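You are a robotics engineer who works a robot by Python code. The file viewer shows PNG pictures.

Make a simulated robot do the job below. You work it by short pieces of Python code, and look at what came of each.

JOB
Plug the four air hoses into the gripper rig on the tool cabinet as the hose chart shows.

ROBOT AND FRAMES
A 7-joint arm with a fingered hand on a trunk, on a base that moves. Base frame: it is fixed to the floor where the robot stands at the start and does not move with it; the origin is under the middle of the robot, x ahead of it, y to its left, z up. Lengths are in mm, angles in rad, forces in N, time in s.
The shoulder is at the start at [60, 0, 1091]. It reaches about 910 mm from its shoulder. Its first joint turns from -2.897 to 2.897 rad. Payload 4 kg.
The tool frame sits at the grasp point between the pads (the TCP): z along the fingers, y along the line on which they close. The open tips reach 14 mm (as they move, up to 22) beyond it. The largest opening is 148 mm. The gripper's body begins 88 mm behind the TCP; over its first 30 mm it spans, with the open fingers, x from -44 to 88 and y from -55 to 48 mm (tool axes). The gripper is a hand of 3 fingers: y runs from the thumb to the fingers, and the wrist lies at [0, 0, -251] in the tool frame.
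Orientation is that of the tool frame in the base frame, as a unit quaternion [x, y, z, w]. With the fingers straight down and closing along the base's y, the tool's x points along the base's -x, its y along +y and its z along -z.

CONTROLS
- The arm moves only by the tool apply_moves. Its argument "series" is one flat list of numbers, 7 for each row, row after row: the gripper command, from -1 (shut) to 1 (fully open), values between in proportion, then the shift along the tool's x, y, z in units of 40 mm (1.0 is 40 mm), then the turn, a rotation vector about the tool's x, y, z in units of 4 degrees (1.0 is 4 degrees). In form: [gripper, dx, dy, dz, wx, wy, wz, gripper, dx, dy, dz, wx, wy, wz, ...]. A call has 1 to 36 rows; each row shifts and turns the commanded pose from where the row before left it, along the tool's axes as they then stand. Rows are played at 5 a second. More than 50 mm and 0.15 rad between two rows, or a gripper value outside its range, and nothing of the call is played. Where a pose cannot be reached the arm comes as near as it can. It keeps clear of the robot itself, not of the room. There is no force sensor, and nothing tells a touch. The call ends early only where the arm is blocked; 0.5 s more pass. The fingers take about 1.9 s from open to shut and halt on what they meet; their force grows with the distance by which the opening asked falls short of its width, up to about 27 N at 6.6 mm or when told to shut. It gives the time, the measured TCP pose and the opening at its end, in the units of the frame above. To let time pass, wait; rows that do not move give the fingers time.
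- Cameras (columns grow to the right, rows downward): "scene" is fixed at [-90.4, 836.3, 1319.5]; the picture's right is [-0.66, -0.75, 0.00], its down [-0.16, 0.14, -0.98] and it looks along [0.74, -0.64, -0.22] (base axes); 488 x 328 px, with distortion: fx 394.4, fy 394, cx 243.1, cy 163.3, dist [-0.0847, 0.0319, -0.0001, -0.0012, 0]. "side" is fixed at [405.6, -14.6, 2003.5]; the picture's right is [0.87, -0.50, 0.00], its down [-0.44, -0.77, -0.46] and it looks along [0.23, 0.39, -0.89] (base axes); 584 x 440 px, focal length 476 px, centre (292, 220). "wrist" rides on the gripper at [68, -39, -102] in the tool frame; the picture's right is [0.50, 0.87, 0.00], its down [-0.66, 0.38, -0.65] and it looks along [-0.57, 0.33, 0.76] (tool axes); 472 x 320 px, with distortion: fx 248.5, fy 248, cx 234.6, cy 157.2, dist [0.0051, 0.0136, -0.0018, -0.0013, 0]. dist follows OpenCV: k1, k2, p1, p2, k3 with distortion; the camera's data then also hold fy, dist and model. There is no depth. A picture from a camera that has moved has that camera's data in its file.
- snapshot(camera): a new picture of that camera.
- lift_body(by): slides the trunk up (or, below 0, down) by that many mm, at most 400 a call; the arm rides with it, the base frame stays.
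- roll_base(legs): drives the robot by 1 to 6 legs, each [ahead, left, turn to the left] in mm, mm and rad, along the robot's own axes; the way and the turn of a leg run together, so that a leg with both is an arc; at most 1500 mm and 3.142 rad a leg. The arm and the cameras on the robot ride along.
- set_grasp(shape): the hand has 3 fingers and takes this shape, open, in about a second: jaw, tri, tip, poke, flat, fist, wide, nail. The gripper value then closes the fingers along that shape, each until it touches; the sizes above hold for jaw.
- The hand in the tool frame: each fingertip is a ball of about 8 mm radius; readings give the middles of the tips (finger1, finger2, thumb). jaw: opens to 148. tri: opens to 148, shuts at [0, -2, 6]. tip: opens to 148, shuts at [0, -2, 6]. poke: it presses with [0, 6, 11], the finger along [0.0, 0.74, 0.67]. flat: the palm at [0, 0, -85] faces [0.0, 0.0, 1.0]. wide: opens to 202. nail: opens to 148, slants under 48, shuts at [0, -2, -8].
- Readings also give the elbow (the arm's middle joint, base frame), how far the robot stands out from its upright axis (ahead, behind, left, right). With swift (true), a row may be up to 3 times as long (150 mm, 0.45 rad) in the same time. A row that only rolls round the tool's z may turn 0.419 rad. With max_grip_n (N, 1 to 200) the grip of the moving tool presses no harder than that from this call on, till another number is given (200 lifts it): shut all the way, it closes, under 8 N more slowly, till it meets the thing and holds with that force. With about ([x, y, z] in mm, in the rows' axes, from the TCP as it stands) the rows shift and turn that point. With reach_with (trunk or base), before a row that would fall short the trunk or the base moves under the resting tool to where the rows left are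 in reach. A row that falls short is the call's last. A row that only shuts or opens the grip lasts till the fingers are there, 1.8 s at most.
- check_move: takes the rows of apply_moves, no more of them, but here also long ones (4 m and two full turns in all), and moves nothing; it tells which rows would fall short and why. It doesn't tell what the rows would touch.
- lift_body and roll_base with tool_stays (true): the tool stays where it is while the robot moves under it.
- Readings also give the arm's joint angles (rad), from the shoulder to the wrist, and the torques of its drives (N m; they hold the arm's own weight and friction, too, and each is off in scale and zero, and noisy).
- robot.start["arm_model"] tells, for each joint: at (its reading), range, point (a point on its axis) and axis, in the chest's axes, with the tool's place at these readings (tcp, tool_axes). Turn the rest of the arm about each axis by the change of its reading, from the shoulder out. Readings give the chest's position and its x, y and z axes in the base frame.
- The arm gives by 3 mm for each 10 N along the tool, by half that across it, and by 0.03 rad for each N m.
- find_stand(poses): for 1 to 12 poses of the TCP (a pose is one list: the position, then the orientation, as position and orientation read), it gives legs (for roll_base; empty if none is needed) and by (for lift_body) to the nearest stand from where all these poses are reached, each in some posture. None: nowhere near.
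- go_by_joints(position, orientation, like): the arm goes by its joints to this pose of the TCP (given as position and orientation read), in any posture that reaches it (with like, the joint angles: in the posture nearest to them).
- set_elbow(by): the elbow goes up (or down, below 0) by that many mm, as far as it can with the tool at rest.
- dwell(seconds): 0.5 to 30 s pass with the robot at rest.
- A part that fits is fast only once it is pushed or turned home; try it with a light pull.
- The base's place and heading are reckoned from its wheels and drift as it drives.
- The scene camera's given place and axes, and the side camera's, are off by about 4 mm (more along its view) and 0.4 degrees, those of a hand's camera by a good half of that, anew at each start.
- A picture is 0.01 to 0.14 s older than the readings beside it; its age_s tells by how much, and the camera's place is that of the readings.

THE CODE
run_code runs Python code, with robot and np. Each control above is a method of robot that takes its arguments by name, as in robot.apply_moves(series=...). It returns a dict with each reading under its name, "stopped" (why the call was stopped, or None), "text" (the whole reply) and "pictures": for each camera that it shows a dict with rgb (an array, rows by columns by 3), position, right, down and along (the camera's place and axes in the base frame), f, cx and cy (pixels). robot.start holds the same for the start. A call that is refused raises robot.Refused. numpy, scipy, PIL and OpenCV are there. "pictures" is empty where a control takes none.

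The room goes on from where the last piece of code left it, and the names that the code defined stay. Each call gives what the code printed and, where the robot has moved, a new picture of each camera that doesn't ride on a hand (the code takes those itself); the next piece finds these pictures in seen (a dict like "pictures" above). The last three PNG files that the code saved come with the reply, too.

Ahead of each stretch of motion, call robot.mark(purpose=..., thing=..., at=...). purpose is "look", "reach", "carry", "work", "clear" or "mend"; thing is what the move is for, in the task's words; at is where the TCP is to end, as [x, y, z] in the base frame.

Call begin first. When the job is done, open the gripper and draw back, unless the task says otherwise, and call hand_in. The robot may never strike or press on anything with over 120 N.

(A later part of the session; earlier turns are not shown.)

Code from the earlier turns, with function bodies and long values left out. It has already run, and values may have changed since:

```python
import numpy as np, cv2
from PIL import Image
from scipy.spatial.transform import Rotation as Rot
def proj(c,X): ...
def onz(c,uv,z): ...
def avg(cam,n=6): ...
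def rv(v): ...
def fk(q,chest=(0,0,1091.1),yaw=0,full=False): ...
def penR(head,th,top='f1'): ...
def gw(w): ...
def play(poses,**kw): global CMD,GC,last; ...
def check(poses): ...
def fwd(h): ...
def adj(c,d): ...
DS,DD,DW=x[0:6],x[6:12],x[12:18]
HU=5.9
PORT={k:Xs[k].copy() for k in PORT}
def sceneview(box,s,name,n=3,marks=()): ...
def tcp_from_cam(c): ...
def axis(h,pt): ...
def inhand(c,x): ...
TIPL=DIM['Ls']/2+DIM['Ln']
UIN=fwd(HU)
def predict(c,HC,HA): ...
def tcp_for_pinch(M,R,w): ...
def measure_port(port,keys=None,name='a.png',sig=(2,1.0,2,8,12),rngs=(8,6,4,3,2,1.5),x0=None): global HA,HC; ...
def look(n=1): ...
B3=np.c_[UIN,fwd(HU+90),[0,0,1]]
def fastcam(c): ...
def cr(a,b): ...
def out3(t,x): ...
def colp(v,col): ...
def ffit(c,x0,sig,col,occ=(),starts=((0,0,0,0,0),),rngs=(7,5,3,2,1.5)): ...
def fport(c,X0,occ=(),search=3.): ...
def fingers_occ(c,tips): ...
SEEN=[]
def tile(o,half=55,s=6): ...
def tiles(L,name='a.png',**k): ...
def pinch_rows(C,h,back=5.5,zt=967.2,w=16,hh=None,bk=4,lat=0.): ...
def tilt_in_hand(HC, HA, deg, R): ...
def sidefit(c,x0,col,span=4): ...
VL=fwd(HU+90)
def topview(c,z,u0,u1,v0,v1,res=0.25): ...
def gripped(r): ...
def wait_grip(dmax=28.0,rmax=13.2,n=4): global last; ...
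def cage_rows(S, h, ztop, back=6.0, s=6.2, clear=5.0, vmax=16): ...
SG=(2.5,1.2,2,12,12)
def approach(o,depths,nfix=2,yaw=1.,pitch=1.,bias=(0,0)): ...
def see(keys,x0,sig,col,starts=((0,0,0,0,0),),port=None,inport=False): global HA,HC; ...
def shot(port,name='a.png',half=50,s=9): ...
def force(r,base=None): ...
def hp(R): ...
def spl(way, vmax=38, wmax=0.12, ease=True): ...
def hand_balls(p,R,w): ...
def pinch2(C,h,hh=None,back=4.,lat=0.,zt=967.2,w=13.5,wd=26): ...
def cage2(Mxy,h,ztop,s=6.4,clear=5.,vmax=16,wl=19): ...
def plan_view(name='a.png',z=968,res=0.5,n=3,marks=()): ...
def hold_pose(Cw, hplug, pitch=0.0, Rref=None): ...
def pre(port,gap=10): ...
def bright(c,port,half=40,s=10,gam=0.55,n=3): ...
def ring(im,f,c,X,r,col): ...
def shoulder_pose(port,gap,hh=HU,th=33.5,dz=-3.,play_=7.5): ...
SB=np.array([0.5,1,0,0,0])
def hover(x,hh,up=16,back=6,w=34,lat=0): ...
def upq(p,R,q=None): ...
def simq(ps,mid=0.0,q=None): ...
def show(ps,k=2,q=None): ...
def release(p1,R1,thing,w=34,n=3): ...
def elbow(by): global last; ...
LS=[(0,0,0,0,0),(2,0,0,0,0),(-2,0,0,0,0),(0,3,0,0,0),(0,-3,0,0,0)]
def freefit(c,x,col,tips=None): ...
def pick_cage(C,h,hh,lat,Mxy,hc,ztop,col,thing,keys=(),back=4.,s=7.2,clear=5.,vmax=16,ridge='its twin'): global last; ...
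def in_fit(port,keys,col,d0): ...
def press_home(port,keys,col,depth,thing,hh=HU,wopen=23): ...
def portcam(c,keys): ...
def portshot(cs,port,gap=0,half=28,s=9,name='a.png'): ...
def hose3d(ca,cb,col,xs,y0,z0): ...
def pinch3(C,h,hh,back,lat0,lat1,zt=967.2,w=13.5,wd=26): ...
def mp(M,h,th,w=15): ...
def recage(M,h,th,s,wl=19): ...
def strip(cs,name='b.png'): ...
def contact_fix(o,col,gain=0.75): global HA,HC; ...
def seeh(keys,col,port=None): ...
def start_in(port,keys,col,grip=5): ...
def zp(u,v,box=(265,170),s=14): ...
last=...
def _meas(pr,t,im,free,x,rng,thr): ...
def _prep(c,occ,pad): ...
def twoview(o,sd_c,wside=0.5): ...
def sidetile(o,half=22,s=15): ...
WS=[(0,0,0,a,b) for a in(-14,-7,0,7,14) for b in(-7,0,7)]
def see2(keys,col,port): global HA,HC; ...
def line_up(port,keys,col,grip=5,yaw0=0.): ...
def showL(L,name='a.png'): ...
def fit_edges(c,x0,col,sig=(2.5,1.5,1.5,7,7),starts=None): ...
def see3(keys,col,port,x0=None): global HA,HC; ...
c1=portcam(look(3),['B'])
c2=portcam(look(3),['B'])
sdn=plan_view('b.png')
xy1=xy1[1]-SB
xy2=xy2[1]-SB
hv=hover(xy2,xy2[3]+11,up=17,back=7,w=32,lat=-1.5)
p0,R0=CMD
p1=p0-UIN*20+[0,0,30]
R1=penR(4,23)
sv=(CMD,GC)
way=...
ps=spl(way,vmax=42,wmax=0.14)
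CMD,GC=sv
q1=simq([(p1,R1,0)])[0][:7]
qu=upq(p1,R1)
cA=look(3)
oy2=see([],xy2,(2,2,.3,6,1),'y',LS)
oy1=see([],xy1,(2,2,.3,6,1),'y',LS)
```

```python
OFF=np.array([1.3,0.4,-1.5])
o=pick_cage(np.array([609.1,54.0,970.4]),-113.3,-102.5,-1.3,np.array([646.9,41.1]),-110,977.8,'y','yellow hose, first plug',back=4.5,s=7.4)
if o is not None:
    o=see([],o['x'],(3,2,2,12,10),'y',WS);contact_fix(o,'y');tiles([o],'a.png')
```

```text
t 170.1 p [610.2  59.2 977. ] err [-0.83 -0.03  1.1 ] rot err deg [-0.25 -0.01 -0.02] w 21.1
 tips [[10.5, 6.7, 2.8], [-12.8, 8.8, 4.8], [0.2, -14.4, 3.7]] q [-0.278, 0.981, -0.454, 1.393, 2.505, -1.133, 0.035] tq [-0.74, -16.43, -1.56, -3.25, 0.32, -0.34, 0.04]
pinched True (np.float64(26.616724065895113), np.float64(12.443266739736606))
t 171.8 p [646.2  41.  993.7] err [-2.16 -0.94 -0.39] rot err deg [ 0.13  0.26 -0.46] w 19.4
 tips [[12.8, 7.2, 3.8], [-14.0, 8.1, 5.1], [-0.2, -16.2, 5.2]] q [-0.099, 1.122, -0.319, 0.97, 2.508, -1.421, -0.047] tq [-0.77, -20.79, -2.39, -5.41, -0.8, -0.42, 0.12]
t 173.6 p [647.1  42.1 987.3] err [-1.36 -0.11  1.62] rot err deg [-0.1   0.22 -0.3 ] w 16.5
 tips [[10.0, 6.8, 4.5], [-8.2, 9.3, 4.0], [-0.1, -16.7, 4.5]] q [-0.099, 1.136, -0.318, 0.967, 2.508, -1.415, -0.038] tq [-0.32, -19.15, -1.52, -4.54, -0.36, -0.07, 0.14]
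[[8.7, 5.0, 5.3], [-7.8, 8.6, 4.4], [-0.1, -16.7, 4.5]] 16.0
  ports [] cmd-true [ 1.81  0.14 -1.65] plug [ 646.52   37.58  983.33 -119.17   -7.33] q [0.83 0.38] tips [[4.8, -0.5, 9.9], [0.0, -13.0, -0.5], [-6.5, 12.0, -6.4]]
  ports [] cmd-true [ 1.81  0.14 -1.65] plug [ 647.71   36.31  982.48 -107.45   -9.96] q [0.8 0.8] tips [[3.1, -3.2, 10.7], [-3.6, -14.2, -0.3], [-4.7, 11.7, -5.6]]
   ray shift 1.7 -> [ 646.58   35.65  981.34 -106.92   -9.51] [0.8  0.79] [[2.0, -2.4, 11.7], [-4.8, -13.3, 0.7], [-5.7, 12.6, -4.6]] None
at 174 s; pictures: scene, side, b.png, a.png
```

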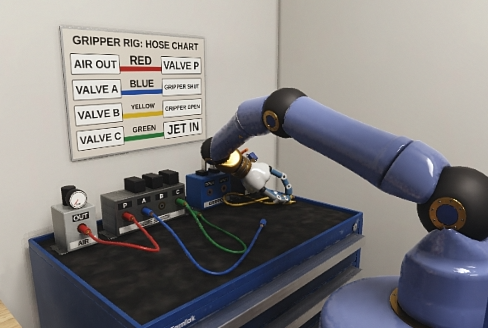

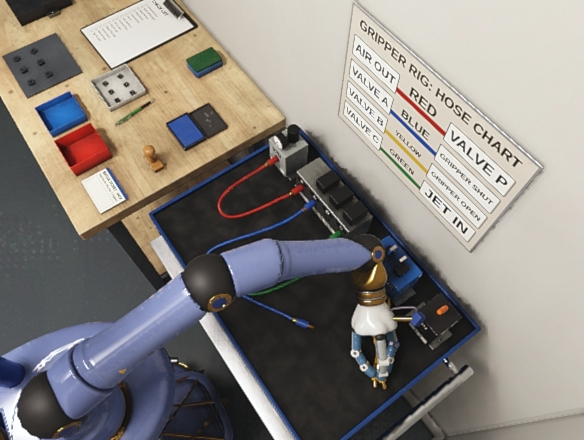

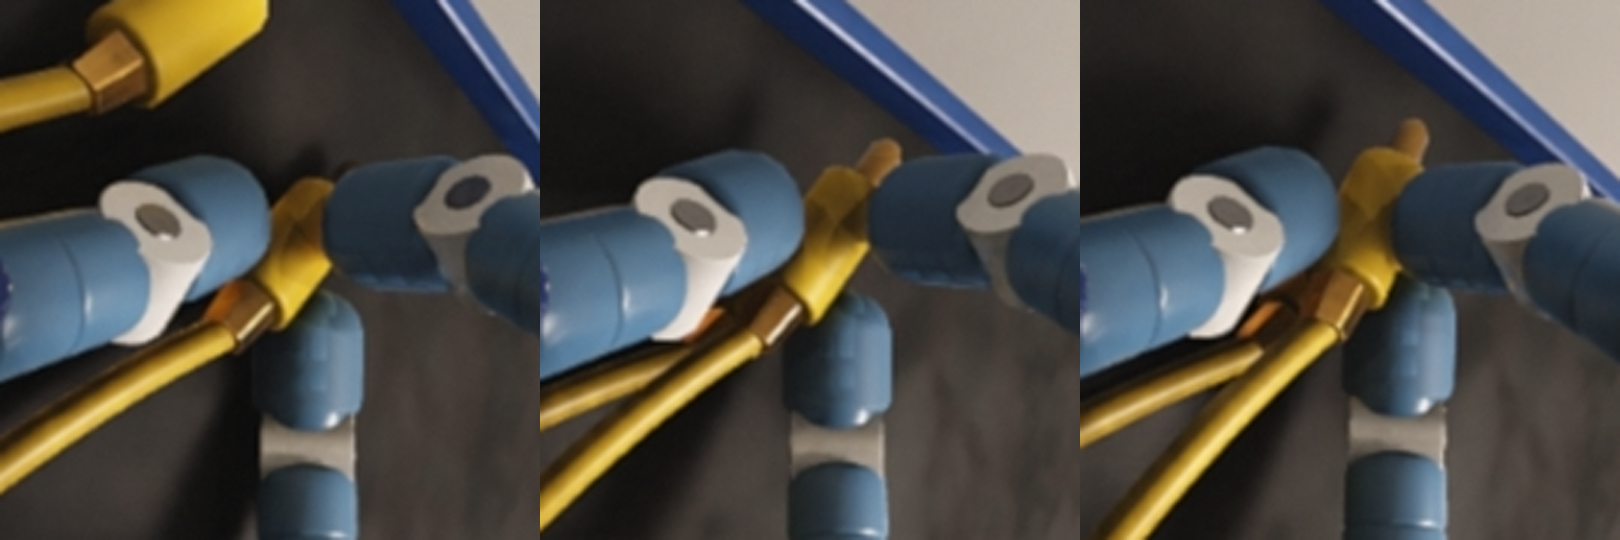

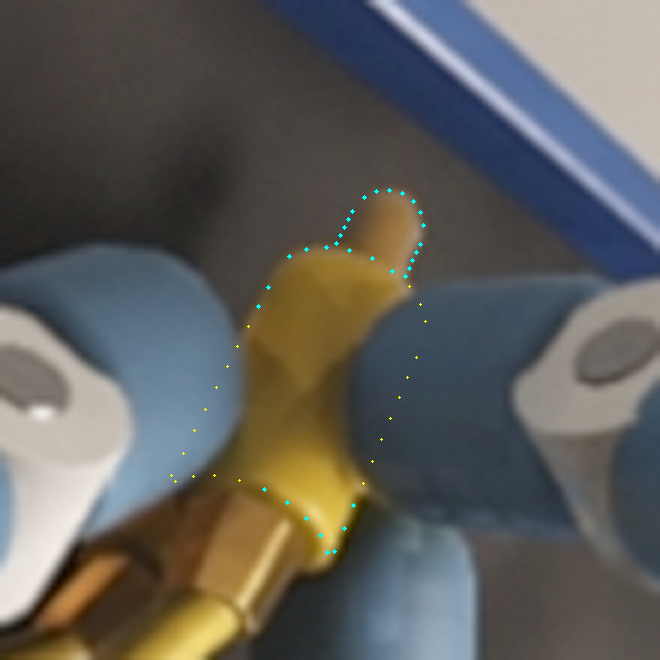

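```python
sdn=adj(avg('side',5),DD);sdn['position']=sdn['position']+np.array([3.2,3.2,0])
o2=twoview(o,sdn)
c=o['c'];uv=proj(c,o['x'][:3]+axis(o['x'][3],o['x'][4])*10)[0];x0=int(uv[0]-55);y0=int(uv[1]-55)
print('twin collar',onz(c,np.array([x0+115/6,y0+575/6]),970.4),'at start',oy1['x'][:3]-fwd(-112.9)*17.5)
print('twin hose',onz(c,np.array([140+(1090-1080)/3,50+425/3]),967.5))
im=cv2.resize(c['rgb'][70:260,110:320],None,fx=4,fy=4,interpolation=cv2.INTER_CUBIC);im=(np.clip(im/255.*1.3,0,1)**0.7*255).astype(np.uint8)
Image.fromarray(im).save('a.png');Image.fromarray(sidetile(o2,half=26,s=14)).save('b.png')
sceneview((265,175,315,215),18,'c.png',n=5)
```

```text
two views [ 647.99   36.47  982.76 -107.28   -9.95] sd [0.29 0.17 0.31 0.64 0.58] [[3.4, -3.4, 10.5], [-3.3, -14.4, -0.5], [-4.4, 11.5, -5.8]] None 26
twin collar [651.26  53.34 970.4 ] at start [652.6   54.49 970.23]
twin hose [675.08  81.05 967.5 ]
at 174 s; pictures: a.png, b.png, c.png
```

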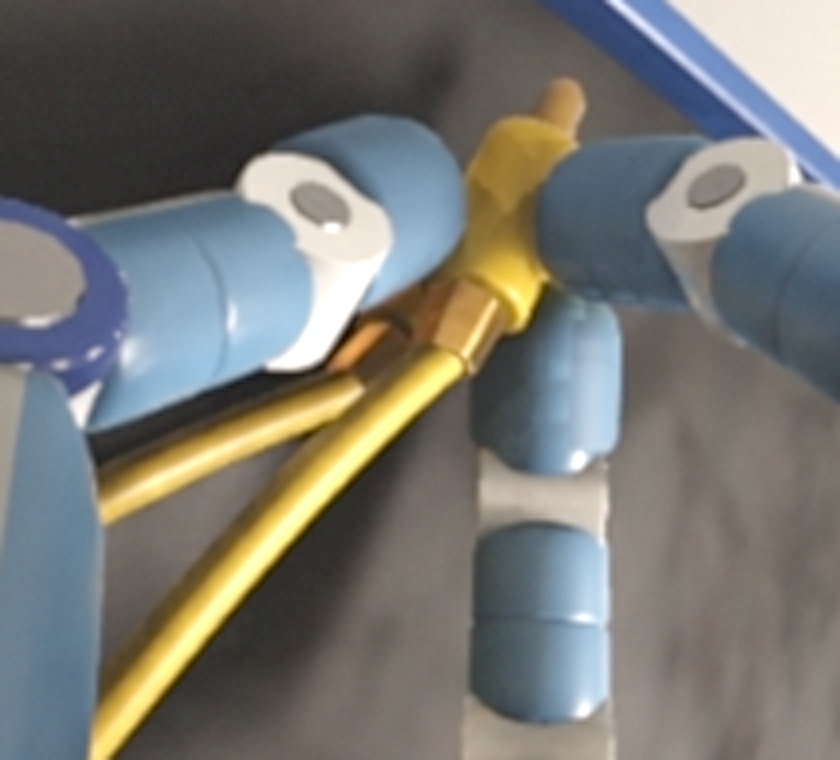

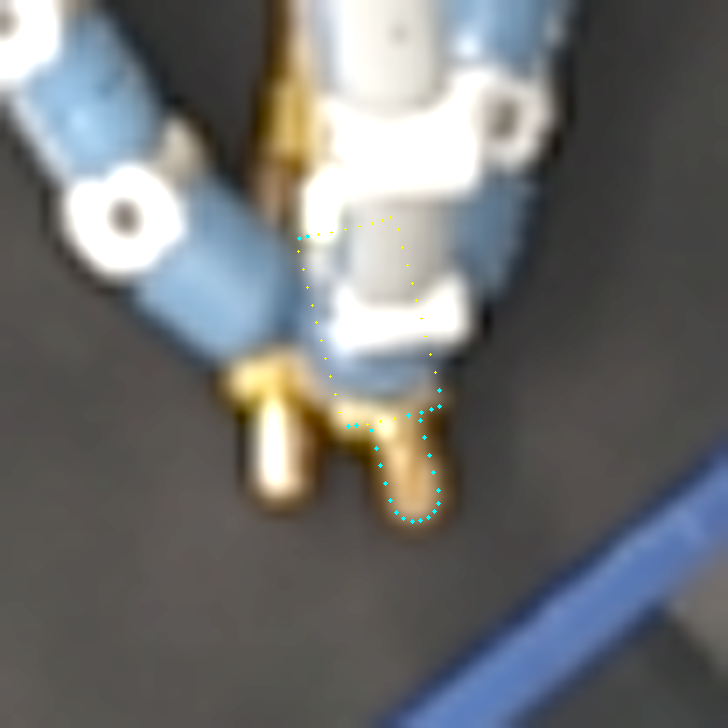

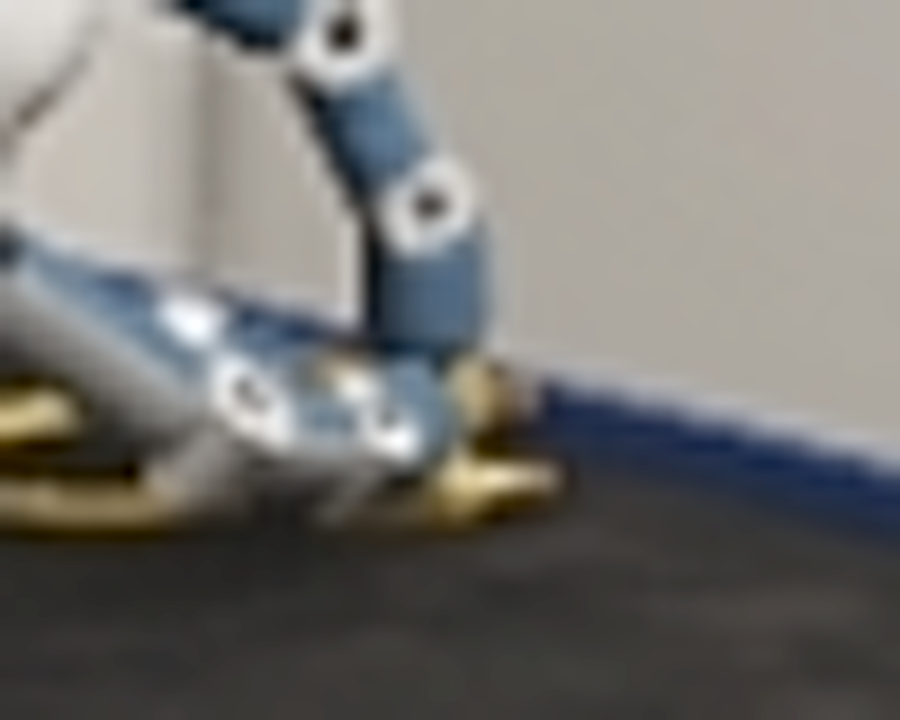

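```python
HC,HA=inhand(o2['c'],o2['x'])
p0,R0=CMD
robot.mark(purpose='carry',thing='yellow hose plug to GRIPPER OPEN',at=(pre('OPEN')+[0,0,4]).tolist())
r_=fwd(-107-90)
play([(p0+[0,0,6],R0,-1),(p0+r_*4+[0,0,12],R0,-1)],max_grip_n=5)
o=see([],None,SG,'y',WS);contact_fix(o,'y')
sdn=adj(avg('side',3),DD);sdn['position']=sdn['position']+np.array([3.2,3.2,0]);o2=twoview(o,sdn)
Image.fromarray(np.hstack([tile(o2),sidetile(o2)])).save('a.png')
```

```text
t 175.2 p [645.1  43.5 997.4] err [ 0.47  0.12 -0.28] rot err deg [ 0.06  0.18 -0.41] w 15.6
 tips [[9.9, 5.4, 5.2], [-8.3, 8.2, 3.5], [1.1, -18.3, 5.5]] q [-0.105, 1.101, -0.316, 0.997, 2.501, -1.415, -0.042] tq [-0.26, -20.59, -2.31, -5.68, -0.81, -0.55, 0.05]
  ports [] cmd-true [ 0.65  0.49 -1.13] plug [ 645.88   37.46  993.85 -106.92   -3.94] q [0.85 0.84] tips [[5.3, -3.7, 11.6], [-4.2, -14.7, 0.2], [-3.5, 13.0, -5.2]]
   ray shift 1.0 -> [ 645.26   37.12  993.23 -106.56   -3.61] [0.85 0.83] [[4.8, -3.3, 12.2], [-4.9, -14.2, 0.8], [-4.0, 13.5, -4.6]] None
   two views [ 645.49   37.28  993.43 -107.08   -4.  ] sd [0.34 0.2  0.36 0.62 0.65] [[5.0, -3.4, 12.0], [-4.5, -14.4, 0.6], [-3.9, 13.3, -4.8]] None 21
at 175 s; pictures: scene, side, a.png
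```

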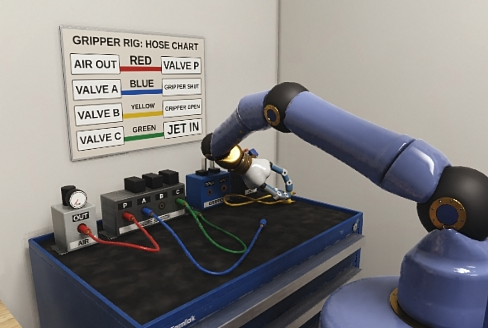

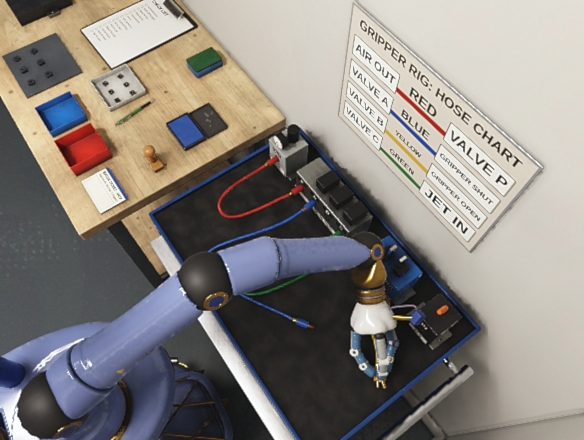

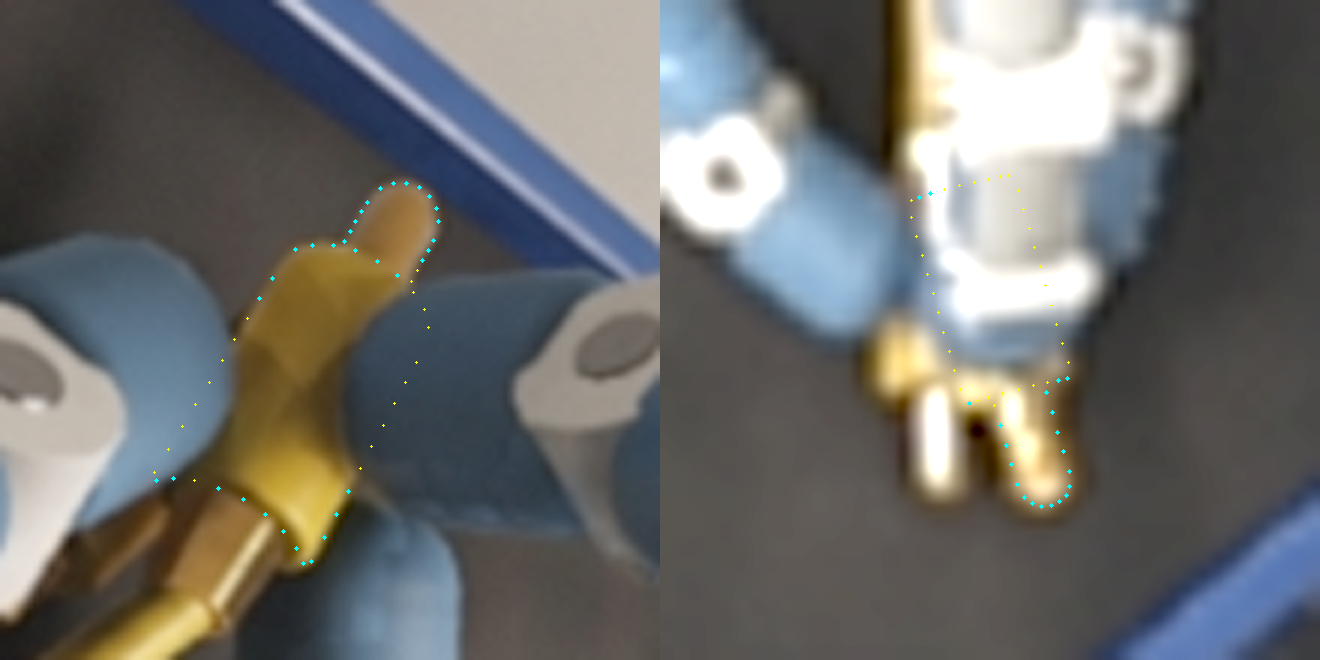

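```python
sd_c,p_,k_=o2['side'];uv=p_.mean(0);sx,sy=int(uv[0]-22),int(uv[1]-22)
zs=lambda u,v:np.array([(u-660+.5)/15-.5+sx,(v+.5)/15-.5+sy])
N1=onz(sd_c,zs(939,480),970.4);N0=onz(sd_c,zs(931,395),970.4)
c=o2['c'];uv=proj(c,o2['x'][:3]+axis(o2['x'][3],o2['x'][4])*10)[0];x0=int(uv[0]-55);y0=int(uv[1]-55)
K=onz(c,np.array([x0+100/6,y0+540/6]),970.4)
print(N1,N0,K,np.degrees(np.arctan2(*(N1-K)[1::-1])),np.degrees(np.arctan2(*(N1-N0)[1::-1])),np.linalg.norm(N1-K))
a=(N1-K)/np.linalg.norm(N1-K);Cy=(N1-a*25.5+K+a*17.5)/2;print(Cy)
im=cv2.resize(c['rgb'][70:260,110:320],None,fx=4,fy=4,interpolation=cv2.INTER_CUBIC);im=(np.clip(im/255.*1.3,0,1)**0.7*255).astype(np.uint8).copy()
X,N,ins=out3(fastcam(c)[1],np.r_[Cy,np.degrees(np.arctan2(a[1],a[0])),0])
for q in proj(c,np.vstack([X,Cy-a*13.5,Cy-a*21.5])): cv2.circle(im,tuple(((q-[110,70]+.5)*4-.5).round().astype(int).tolist()),2,(0,255,255),-1)
Image.fromarray(im).save('a.png')
```

```text
[630.46  20.96 970.4 ] [635.87  30.78 970.4 ] [642.84  49.02 970.4 ] -113.8114044428595 -118.83471161216733 30.675428915721017
[638.27  38.65 970.4 ]
at 175 s; pictures: a.png
```

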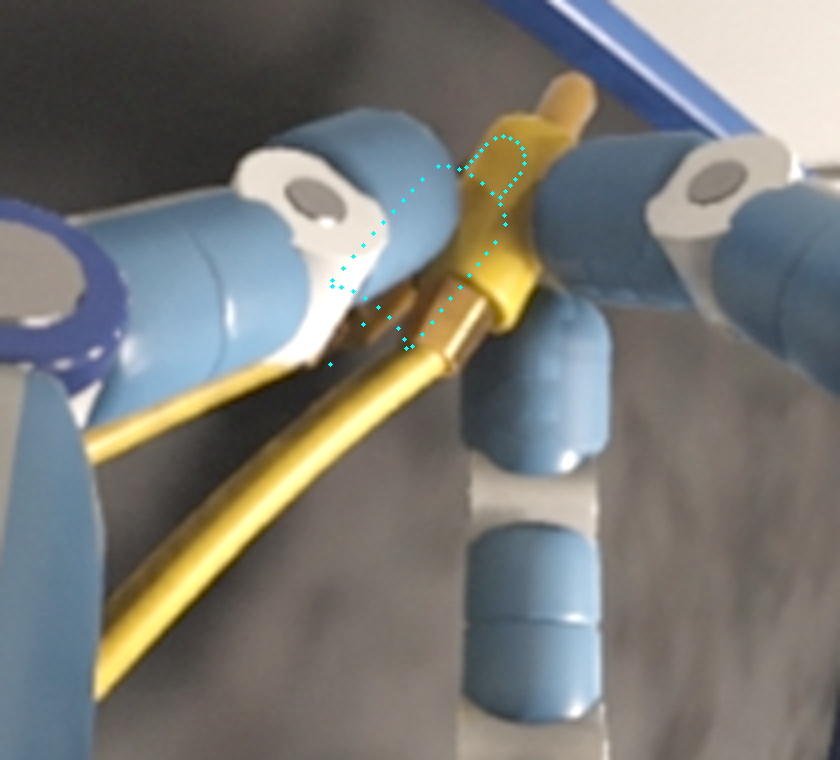

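```python
HC,HA=inhand(o2['c'],o2['x']);OFF=np.array([0.8,0.4,-1.3])
Ct=np.array([640.6,38.3,985.6]);hy=-114
pa=hold_pose(Ct+[0,0,4],hy+2,-1);pA,RA,_=hold_pose(Ct,hy,0)
pB,RB,_=mp(Ct-5.5*fwd(hy)-[0,0,7.3],hy-1,35,13);print(pB-pA,hp(RA))
b=[pa,(pA,RA,-1),(pA,RA,-1)]+[(pA+(pB-pA)*k,RA@rv(Rot.from_matrix(RA.T@RB).as_rotvec()*k),g) for k,g in((.1,gw(20)),(.6,gw(20)),(1,gw(20)),(1,gw(20)),(1,-1),(1,-1))]
robot.mark(purpose='mend',thing='yellow plug: seat the shallow grip on its twin',at=pB.tolist())
play(b,max_grip_n=5.5);last=robot.dwell(seconds=0.5);print(last['fingertips'])
o=see([],np.r_[Ct-[0,0,1],hy+2,0],(3,2,2,12,10),'y',WS);contact_fix(o,'y')
sdn=adj(avg('side',3),DD);sdn['position']=sdn['position']+np.array([3.2,3.2,0]);o2=twoview(o,sdn)
Image.fromarray(np.hstack([tile(o2),sidetile(o2)])).save('a.png')
```

```text
[ 3.25 -0.38 -2.93] (np.float64(-117.11761419539671), np.float64(31.02774129090036))
t 177.6 p [642.5  44.8 988.4] err [-1.46  0.39  2.02] rot err deg [-0.29 -0.1  -0.5 ] w 15.9
 tips [[11.4, 5.7, 4.3], [-9.6, 7.1, 4.8], [-0.2, -16.7, 6.0]] q [-0.056, 1.169, -0.255, 0.871, 2.489, -1.529, 0.0] tq [-0.56, -20.86, -1.74, -5.44, -0.61, -0.41, 0.09]
[[11.3, 7.0, 4.8], [-9.6, 7.1, 4.8], [0.5, -17.0, 4.5]]
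  ports [] cmd-true [ 1.67  0.01 -1.56] plug [ 642.07   36.31  984.06 -110.     -6.81] q [0.83 0.86] tips [[2.3, -4.1, 12.4], [-7.1, -13.6, -3.7], [-6.5, 12.5, -6.1]]
   two views [ 642.61   36.61  984.56 -110.41   -7.08] sd [0.3  0.16 0.31 0.63 0.6 ] [[2.8, -4.5, 12.0], [-6.5, -14.0, -4.1], [-6.0, 12.0, -6.6]] None 28
at 178 s; pictures: scene, side, a.png
```

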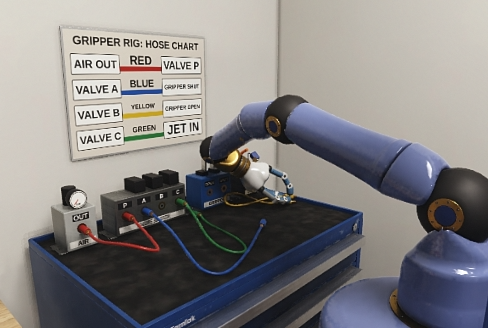

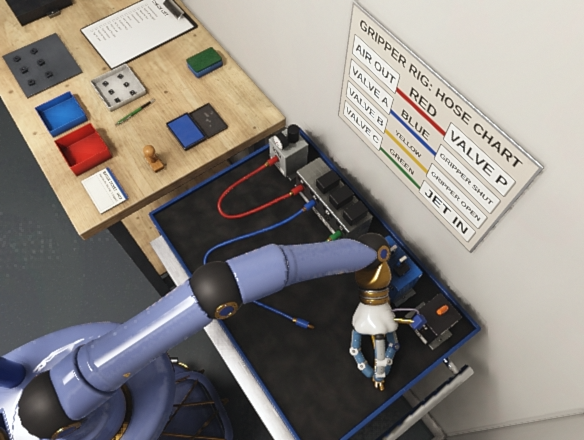

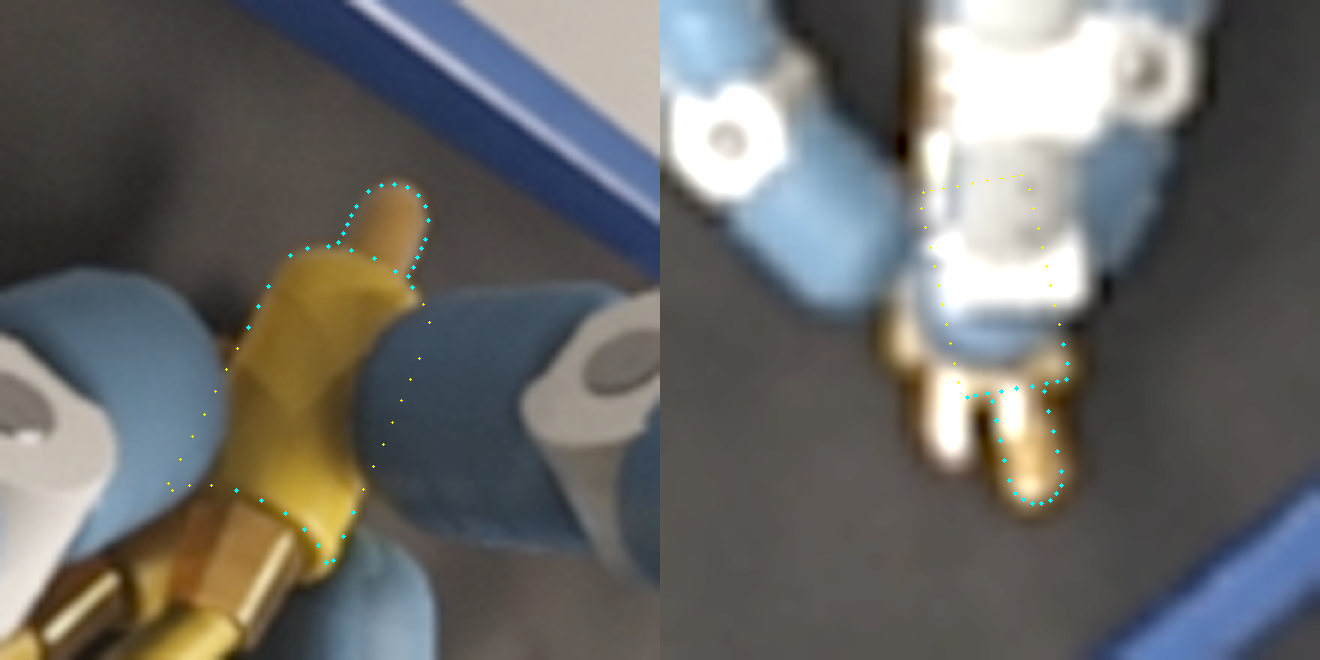

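```python
HC,HA=inhand(o2['c'],o2['x']);OFF=np.array([0.3,0.2,0.])
way=[hold_pose([643,35,999],-107,-3),hold_pose([668,55,1020],-84,4),hold_pose([688,98,1028],-60,7),hold_pose([694,155,1028],-34,7),hold_pose([691,222,1019],-4,3),hold_pose(pre('OPEN',11)+[0,0,0.5],HU+4,0)]
ps=spl(way,vmax=38,wmax=0.145);show(ps,2);check(ps)
```

```text
17 rows
[[ 642.64   43.22  996.97 -113.39   32.1    -0.07    1.16   -0.27    0.9     2.45   -1.52   -0.01    0.    423.45  277.71 1240.79]
 [ 653.49   51.51 1015.33  -99.69   26.1    -0.19    1.04   -0.32    1.17    2.29   -1.32    0.03    0.    406.05  310.52 1277.65]
 [ 668.91   69.31 1024.33  -83.34   22.75   -0.31    0.93   -0.38    1.45    2.09   -1.07    0.14    0.    381.62  338.91 1312.23]
 [ 680.94   98.88 1029.43  -66.84   20.72   -0.44    0.84   -0.46    1.7     1.81   -0.85    0.32    0.    354.72  364.01 1338.84]
 [ 685.09  131.99 1029.54  -50.25   20.68   -0.55    0.76   -0.55    1.93    1.38   -0.67    0.63    0.    328.69  379.46 1360.55]
 [ 685.97  167.72 1029.16  -33.68   20.86   -0.54    0.67   -0.53    2.1     0.81   -0.67    0.99    0.    312.54  367.42 1381.47]
 [ 684.1   207.   1024.46  -17.33   23.07   -0.41    0.59   -0.43    2.2     0.33   -0.72    1.18    0.    303.9   334.92 1399.85]
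 [ 688.83  222.81 1018.04   -1.14   26.1    -0.19    0.55   -0.33    2.2    -0.21   -0.73    1.34    0.    306.39  290.23 1406.2 ]
 [ 700.98  224.1  1014.76    5.25   27.66   -0.08    0.57   -0.28    2.13   -0.45   -0.7     1.43    0.    312.92  271.1  1402.3 ]]
every row is in reach
fingertips at the last pose, as now bent (base frame): [[711.0, 224.0, 1024.0], [704.0, 213.0, 1008.0], [700.0, 239.0, 1005.0]]
at 178 s; pictures: scene, side
```

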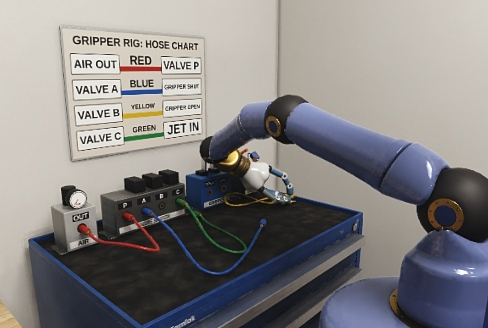

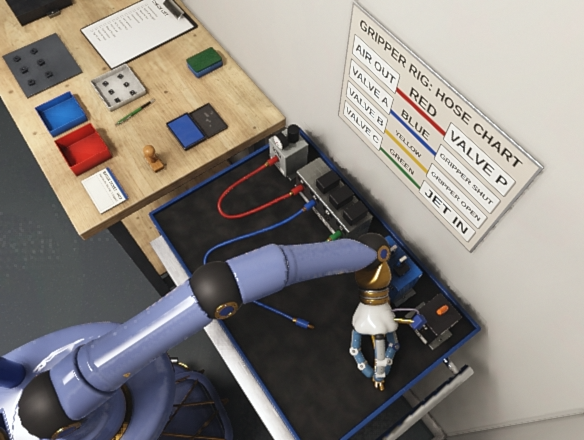

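```python
WS2=[(0,0,0,a,b) for a in(-13,-6.5,0,6.5) for b in(-6,0,6)]
def see3(keys,col,port,x0=None,wide=False,sb=(0,0,0)):
    global HC,HA
    c=portcam(look(1),keys)
    if x0 is None: x0=predict(c,HC,HA)
    sc,x,sd,qual,dr=fit_edges(c,x0,col,sig=(2.5,1.5,1.5,12,10),starts=WS2) if wide else fit_edges(c,x0,col)
    o=dict(c=c,x=x,sd=sd,qual=qual,dr=dr,port=port,ok=qual[0]>0.35 and qual[1]>0.6);print('  wrist',x,np.round(qual,2),(x[:3]+axis(x[3],x[4])*TIPL-PORT[port])@B3)
    s_=adj(avg('side',2),DD);s_['position']=s_['position']+np.array(sb);o=twoview(o,s_)
    if o['ok']: HC,HA=inhand(c,o['x'])
    SEEN.append(o);return o
def dock(port,keys,col,grip=5,sb=(0,0,0),bias=(0,0.2),auto=True):
    o=see3(keys+[port],col,port,wide=True,sb=sb);L=[o]
    if not o['ok'] or o['tips'][1:,2].mean()>2.5: return False,L
    big=max(abs(o['x'][3]-HU),abs(o['x'][4]))>10 or np.linalg.norm(o['e'][1:])>10
    play(approach(o,[min(o['e'][0],-7),-7,-6,-5] if big else [-7,-5.5,-5],nfix=3 if big else 2),max_grip_n=grip)
    o=see3(keys,col,port,sb=sb);L.append(o)
    if not(auto and o['ok'] and np.linalg.norm(o['e'][1:])<3 and max(abs(o['x'][3]-HU),abs(o['x'][4]))<7): return False,L
    enter(o,grip+1,bias);return True,L
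def enter(o,grip=6,bias=(0,0.2)):
    play(approach(o,[max(o['e'][0],-3.5),-1.5,0.5,3,6,9],nfix=1,yaw=0.7,pitch=0.7,bias=bias),max_grip_n=grip)
robot.mark(purpose='carry',thing='yellow hose plug to GRIPPER OPEN',at=(ps[-1][0]+UIN*20).tolist())
play(ps,max_grip_n=5)
ok,L=dock('OPEN',['SHUT','C'][:1],'y');print(ok)
showL(L);cE=portcam(look(2),['SHUT']);portshot([cE],'OPEN',8,half=40,s=8,name='b.png')
```

```text
t 182.2 p [ 701.   224.5 1013.6] err [ 0.02  0.4  -1.16] rot err deg [-0.19  0.09 -0.25] w 15.1
 tips [[9.9, 6.1, 4.8], [-8.9, 7.2, 5.4], [-0.6, -18.0, 5.4]] q [-0.016, 0.564, -0.195, 2.136, -0.412, -0.689, 1.363] tq [-0.02, -14.97, -0.36, -4.46, 0.11, -1.15, 0.13]
    SHUT [-0.56  5.46  5.49] 1.0 0.0
    OPEN [ 0.09 -0.87 -0.5 ] 0.93 1.0
  wrist [ 707.9   228.91 1011.82    6.35   -2.2 ] [1.   0.79] [-10.64   0.93  -1.06]
   two views [ 708.26  228.6  1011.46    6.26   -2.62] sd [0.44 0.28 0.41 0.64 0.65] [[1.3, -4.1, 11.8], [-5.1, -14.1, -2.8], [-6.7, 12.0, -7.5]] [-10.32   0.54  -1.62] 23
t 183.2 p [ 705.6  224.9 1014.9] err [-0.5   0.58  0.17] rot err deg [-0.07  0.34 -0.47] w 15.1
 tips [[9.9, 6.1, 4.8], [-8.9, 7.2, 5.4], [-0.6, -18.0, 5.4]] q [-0.024, 0.59, -0.199, 2.133, -0.368, -0.747, 1.34] tq [-0.51, -14.93, -0.48, -4.34, 0.26, -1.14, 0.09]
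    SHUT [-0.56  5.46  5.49] 1.0 0.0
  wrist [ 712.88  228.4  1011.56    5.46    0.11] [1.   0.82] [-5.72 -0.54 -0.17]
   two views [ 714.41  227.43 1010.47    6.38    0.53] sd [0.37 0.27 0.35 0.61 0.6 ] [[0.1, -3.1, 12.8], [-6.7, -13.0, -1.7], [-8.0, 13.1, -6.3]] [-4.3  -1.2  -1.05] 26
t 185.5 p [ 718.2  226.3 1017. ] err [-0.99 -0.8   0.78] rot err deg [-0.    0.01  0.02] w 16.1
 tips [[10.0, 5.7, 4.7], [-7.8, 3.9, 2.7], [0.5, -16.7, 5.7]] q [-0.045, 0.607, -0.215, 2.091, -0.372, -0.723, 1.365] tq [-0.76, -16.01, -0.3, -5.21, 0.17, -1.38, 0.12]
True
    SHUT [ 0.12 -1.18 -0.75] 0.95 0.81
at 185 s; pictures: scene, side, a.png, b.png
```

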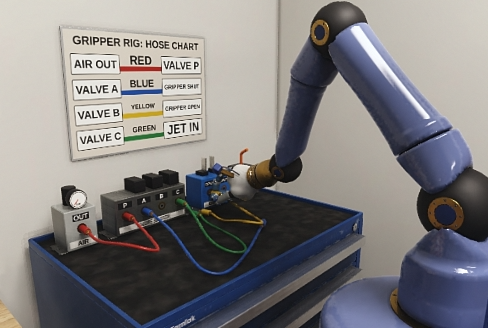

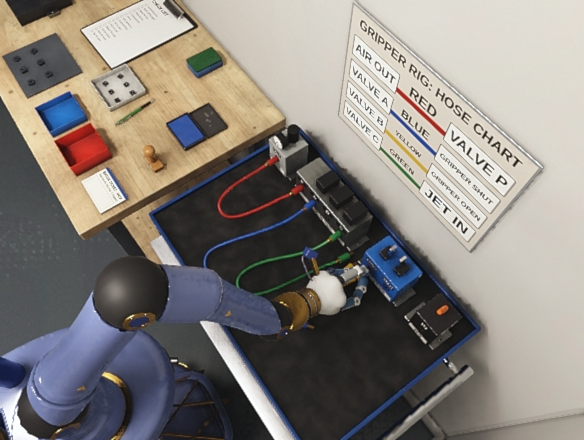

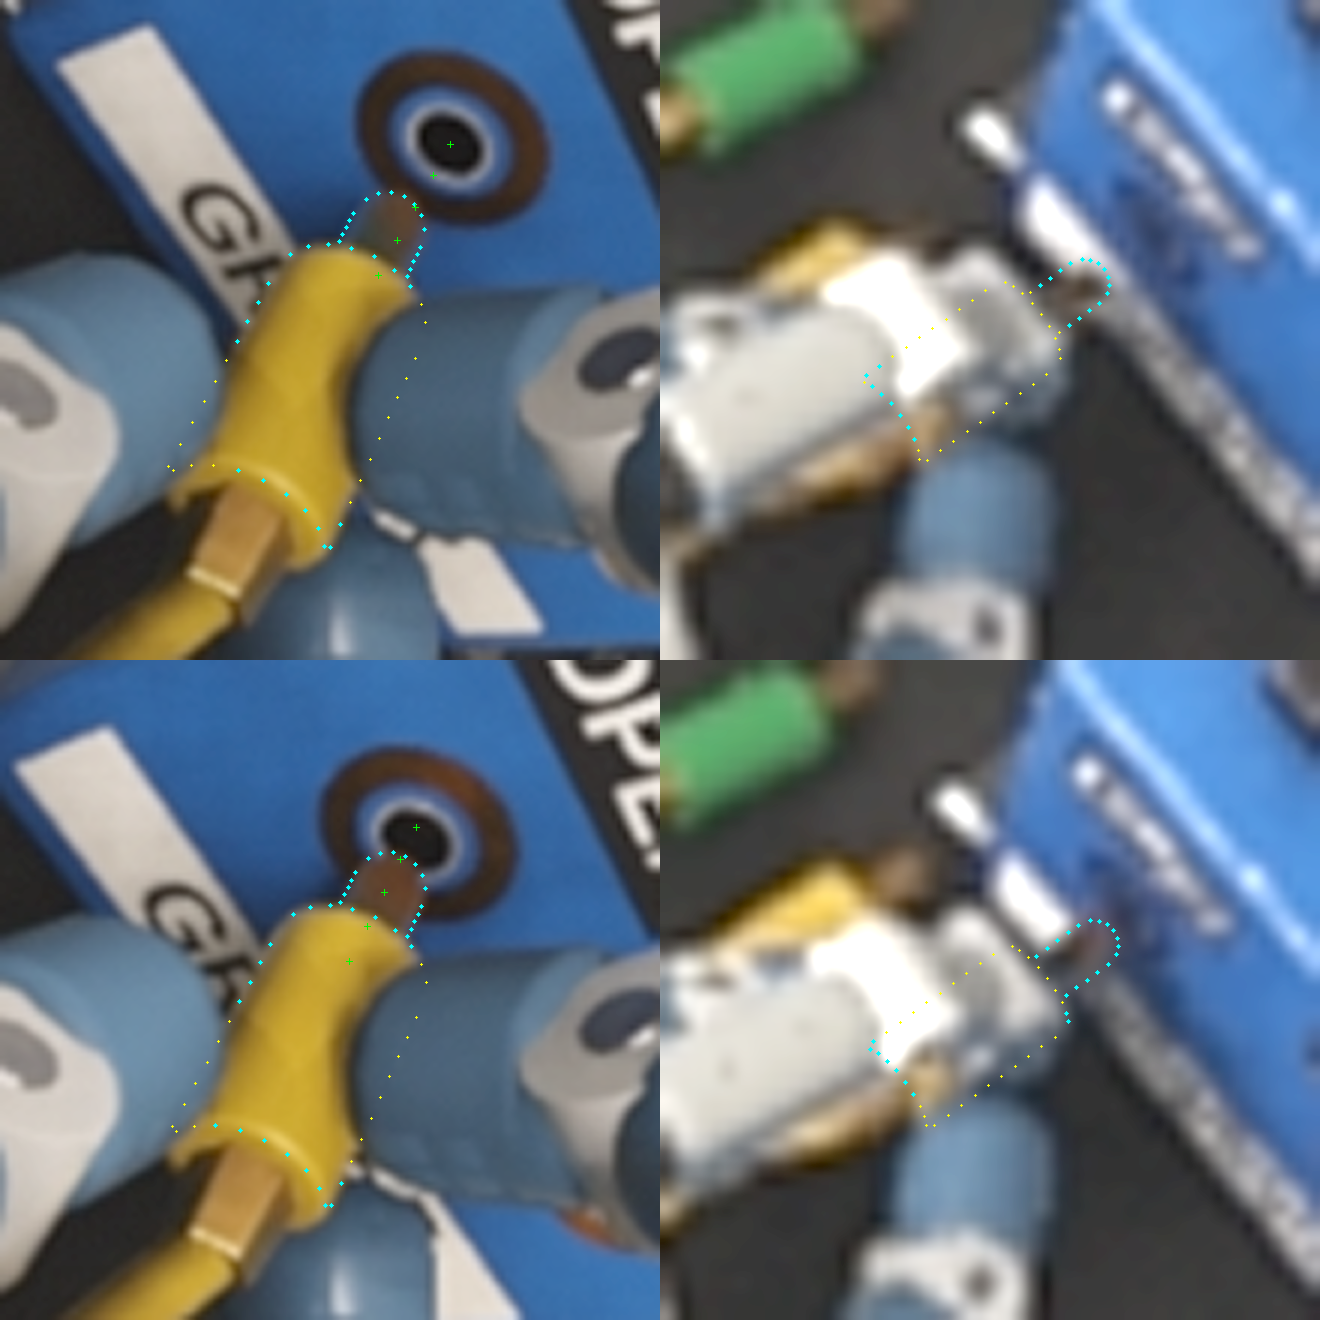

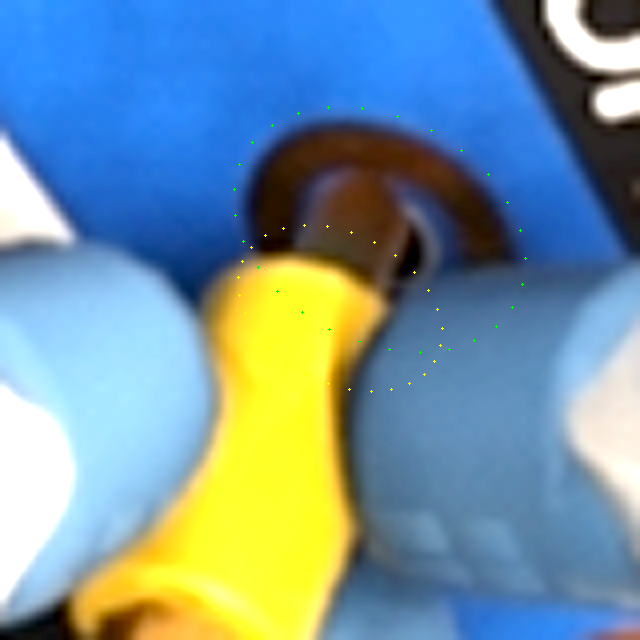

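```python
c=portcam(look(3),['SHUT'])
s=fit_edges(c,np.r_[pre('OPEN',0)+VL*2,HU+6,0],'y',sig=(2,2,2,12,10),starts=[(0,0,0,a,b) for a in(-6,0,6,12) for b in(-6,0,6)])
x=s[1];pt,Rt=tcp_from_cam(c);T=np.array(last['fingertips'])@Rt.T+pt;a=axis(x[3],x[4]);l=fwd(x[3]+90)
o=dict(c=c,x=x,dr=s[4],port='OPEN',qual=s[3],ok=True);print(x,s[3],(x[:3]+a*TIPL-PORT['OPEN'])@B3,((T-x[:3])@np.c_[a,l,cr(a,l)]).round(1).tolist(),CMD[0]-pt)
o2=twoview(o,adj(avg('side',4),DD));showL([o2])
Image.fromarray(c['rgb']).resize((944,640),Image.LANCZOS).save('b.png')
```

```text
SHUT [ 0.12 -1.12 -0.75] 0.95 0.81
[ 719.61  230.94 1013.3     8.33   -1.72] (np.float64(0.9166666666666666), np.float64(0.7765485106150092)) [1.2  2.73 0.66] [[7.4, -4.7, 12.4], [-1.4, -11.2, -1.9], [1.6, 10.7, -5.6]] [ 0.35  0.3  -0.84]
   two views [ 719.38  231.01 1013.42    9.22   -1.07] sd [0.43 0.3  0.42 0.68 0.69] [[7.7, -4.9, 12.2], [-1.4, -11.3, -2.0], [1.9, 10.5, -5.7]] [0.96 3.27 1.1 ] 18
at 185 s; pictures: a.png, b.png
```

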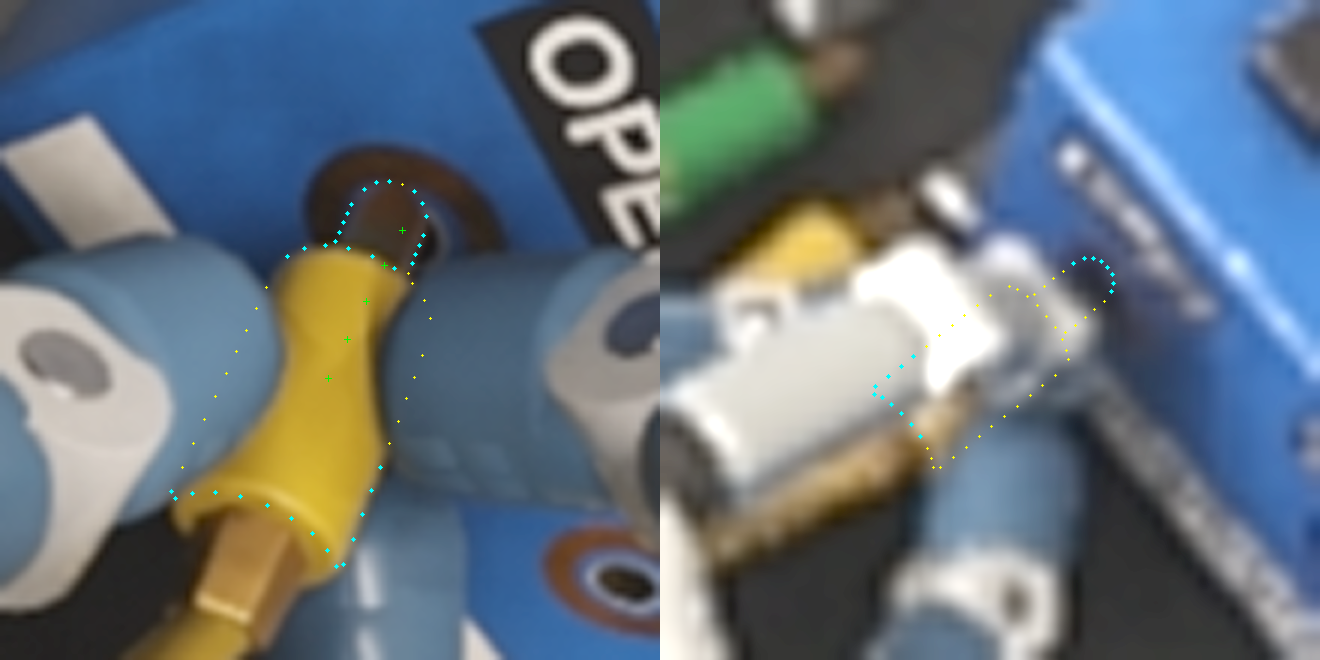

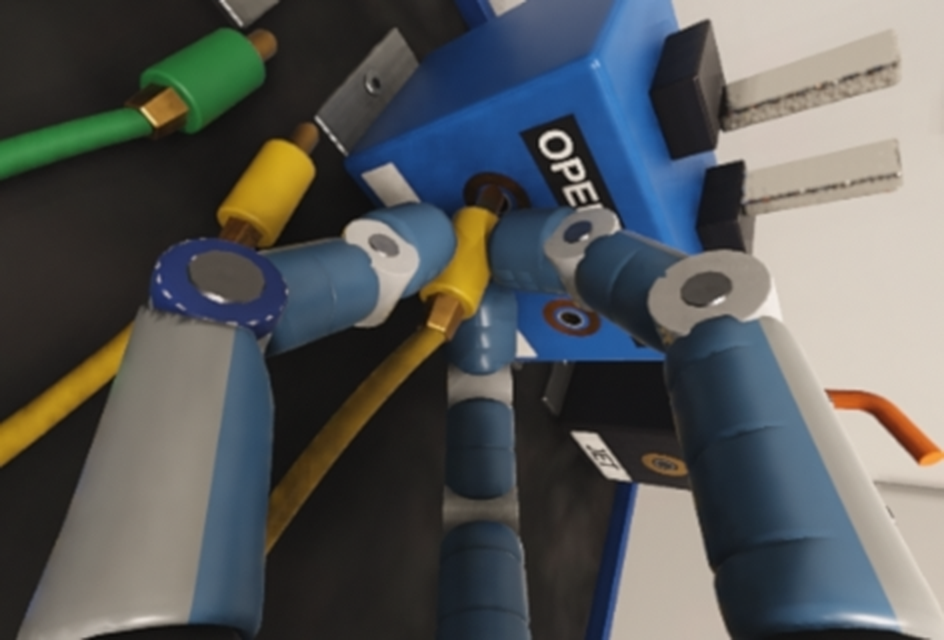

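```python
DOFF=None
def portcam2(c,keys,x=None):
    global DOFF
    c=dict(c);pt,_=tcp_from_cam(c);sg=1.0
    if DOFF is not None:
        d=CMD[0]+DOFF-pt
        if np.linalg.norm(d)<3.5: c['position']=c['position']+0.7*d;sg=0.6
    oc=fingers_occ(c,c['r']['fingertips']);occ=oc[0]+oc[1]+oc[2]
    if x is not None:
        a=axis(x[3],x[4]);x=x.copy();x[:3]+=tcp_from_cam(c)[0]-pt
        occ=occ+[(x[:3]+a*t,4.2) for t in (16,19,22,25)]+[(x[:3]+a*t,8.5) for t in (-8,0,5,9)]
    Am=np.eye(3)/sg**2;bm=np.zeros(3);n=0
    for k in keys:
        d,sc,vis=fport(c,PORT[k],occ,search=3.)
        good=sc>0.75 and vis>0.4 and np.linalg.norm(d)<3.5;print('   ',k,d,round(sc,2),round(vis,2),good)
        if good:
            v=PORT[k]-c['position'];L_=np.linalg.norm(v);v/=L_;Mx=(np.eye(3)-np.outer(v,v))/((0.12 if k==keys[0] else 0.35)+L_/900)**2;Am+=Mx;bm+=Mx@(-d);n+=1
    c['position']=c['position']+np.linalg.solve(Am,bm);DOFF=tcp_from_cam(c)[0]-CMD[0];c['n']=n;return c
def see4(keys,col,port,x0=None,wide=False,wside=0.25):
    global HC,HA
    c0=look(1)
    if x0 is None: x0=predict(c0,HC,HA)
    s=fit_edges(c0,x0,col,sig=(3,1.5,1.5,12,10),starts=WS2+[(4,0,0,0,0),(-4,0,0,0,0)]) if wide else fit_edges(c0,x0,col)
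    c=portcam2(c0,[port]+keys,s[1]);x=s[1]+np.r_[c['position']-c0['position'],0,0];qual=s[3]
    o=dict(c=c,x=x,sd=s[2],qual=qual,dr=s[4],port=port,ok=qual[0]>0.35 and qual[1]>0.6);o['ew']=(x[:3]+axis(x[3],x[4])*TIPL-PORT[port])@B3;print('  wrist',x,np.round(qual,2),o['ew'])
    o=twoview(o,adj(avg('side',2),DD),wside=wside)
    if o['ok']: HC,HA=inhand(c,o['x'])
    SEEN.append(o);return o
p0,R0=CMD
robot.mark(purpose='mend',thing='yellow plug: line the nipple up with GRIPPER OPEN again',at=(p0+B3@[3,-3,-0.7]).tolist())
play([(p0+B3@[-5,0,0],R0,-1),(p0+B3@[-9.5,-2.3,-0.6],R0,-1)],max_grip_n=5)
o=see4(['SHUT'],'y','OPEN',np.r_[pre('OPEN',4),HU+1,0],wide=True);L=[o];showL(L)
```

```text
t 186.4 p [ 708.4  223.2 1016.4] err [-1.57 -0.63  0.78] rot err deg [-0.19 -0.04 -0.09] w 15.7
 tips [[9.5, 5.3, 5.6], [-7.0, 4.8, 3.9], [0.5, -16.7, 5.7]] q [-0.037, 0.597, -0.216, 2.121, -0.377, -0.745, 1.358] tq [-0.53, -14.73, -0.38, -4.46, 0.18, -0.99, 0.1]
    OPEN [ 0.11 -1.06 -0.88] 0.95 0.76 True
    SHUT [-0.41  3.97  3.99] 1.0 0.0 False
  wrist [ 712.64  227.43 1012.4    10.27   -0.44] [0.83 0.81] [-6.14  0.92  0.4 ]
   two views [ 712.1   227.76 1012.84   10.04   -0.64] sd [0.7  0.46 0.61 0.74 0.7 ] [[6.5, -4.3, 11.4], [-1.9, -11.1, -1.2], [0.3, 11.2, -5.5]] [-6.64  1.19  0.73] 18
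at 186 s; pictures: scene, side, a.png
```

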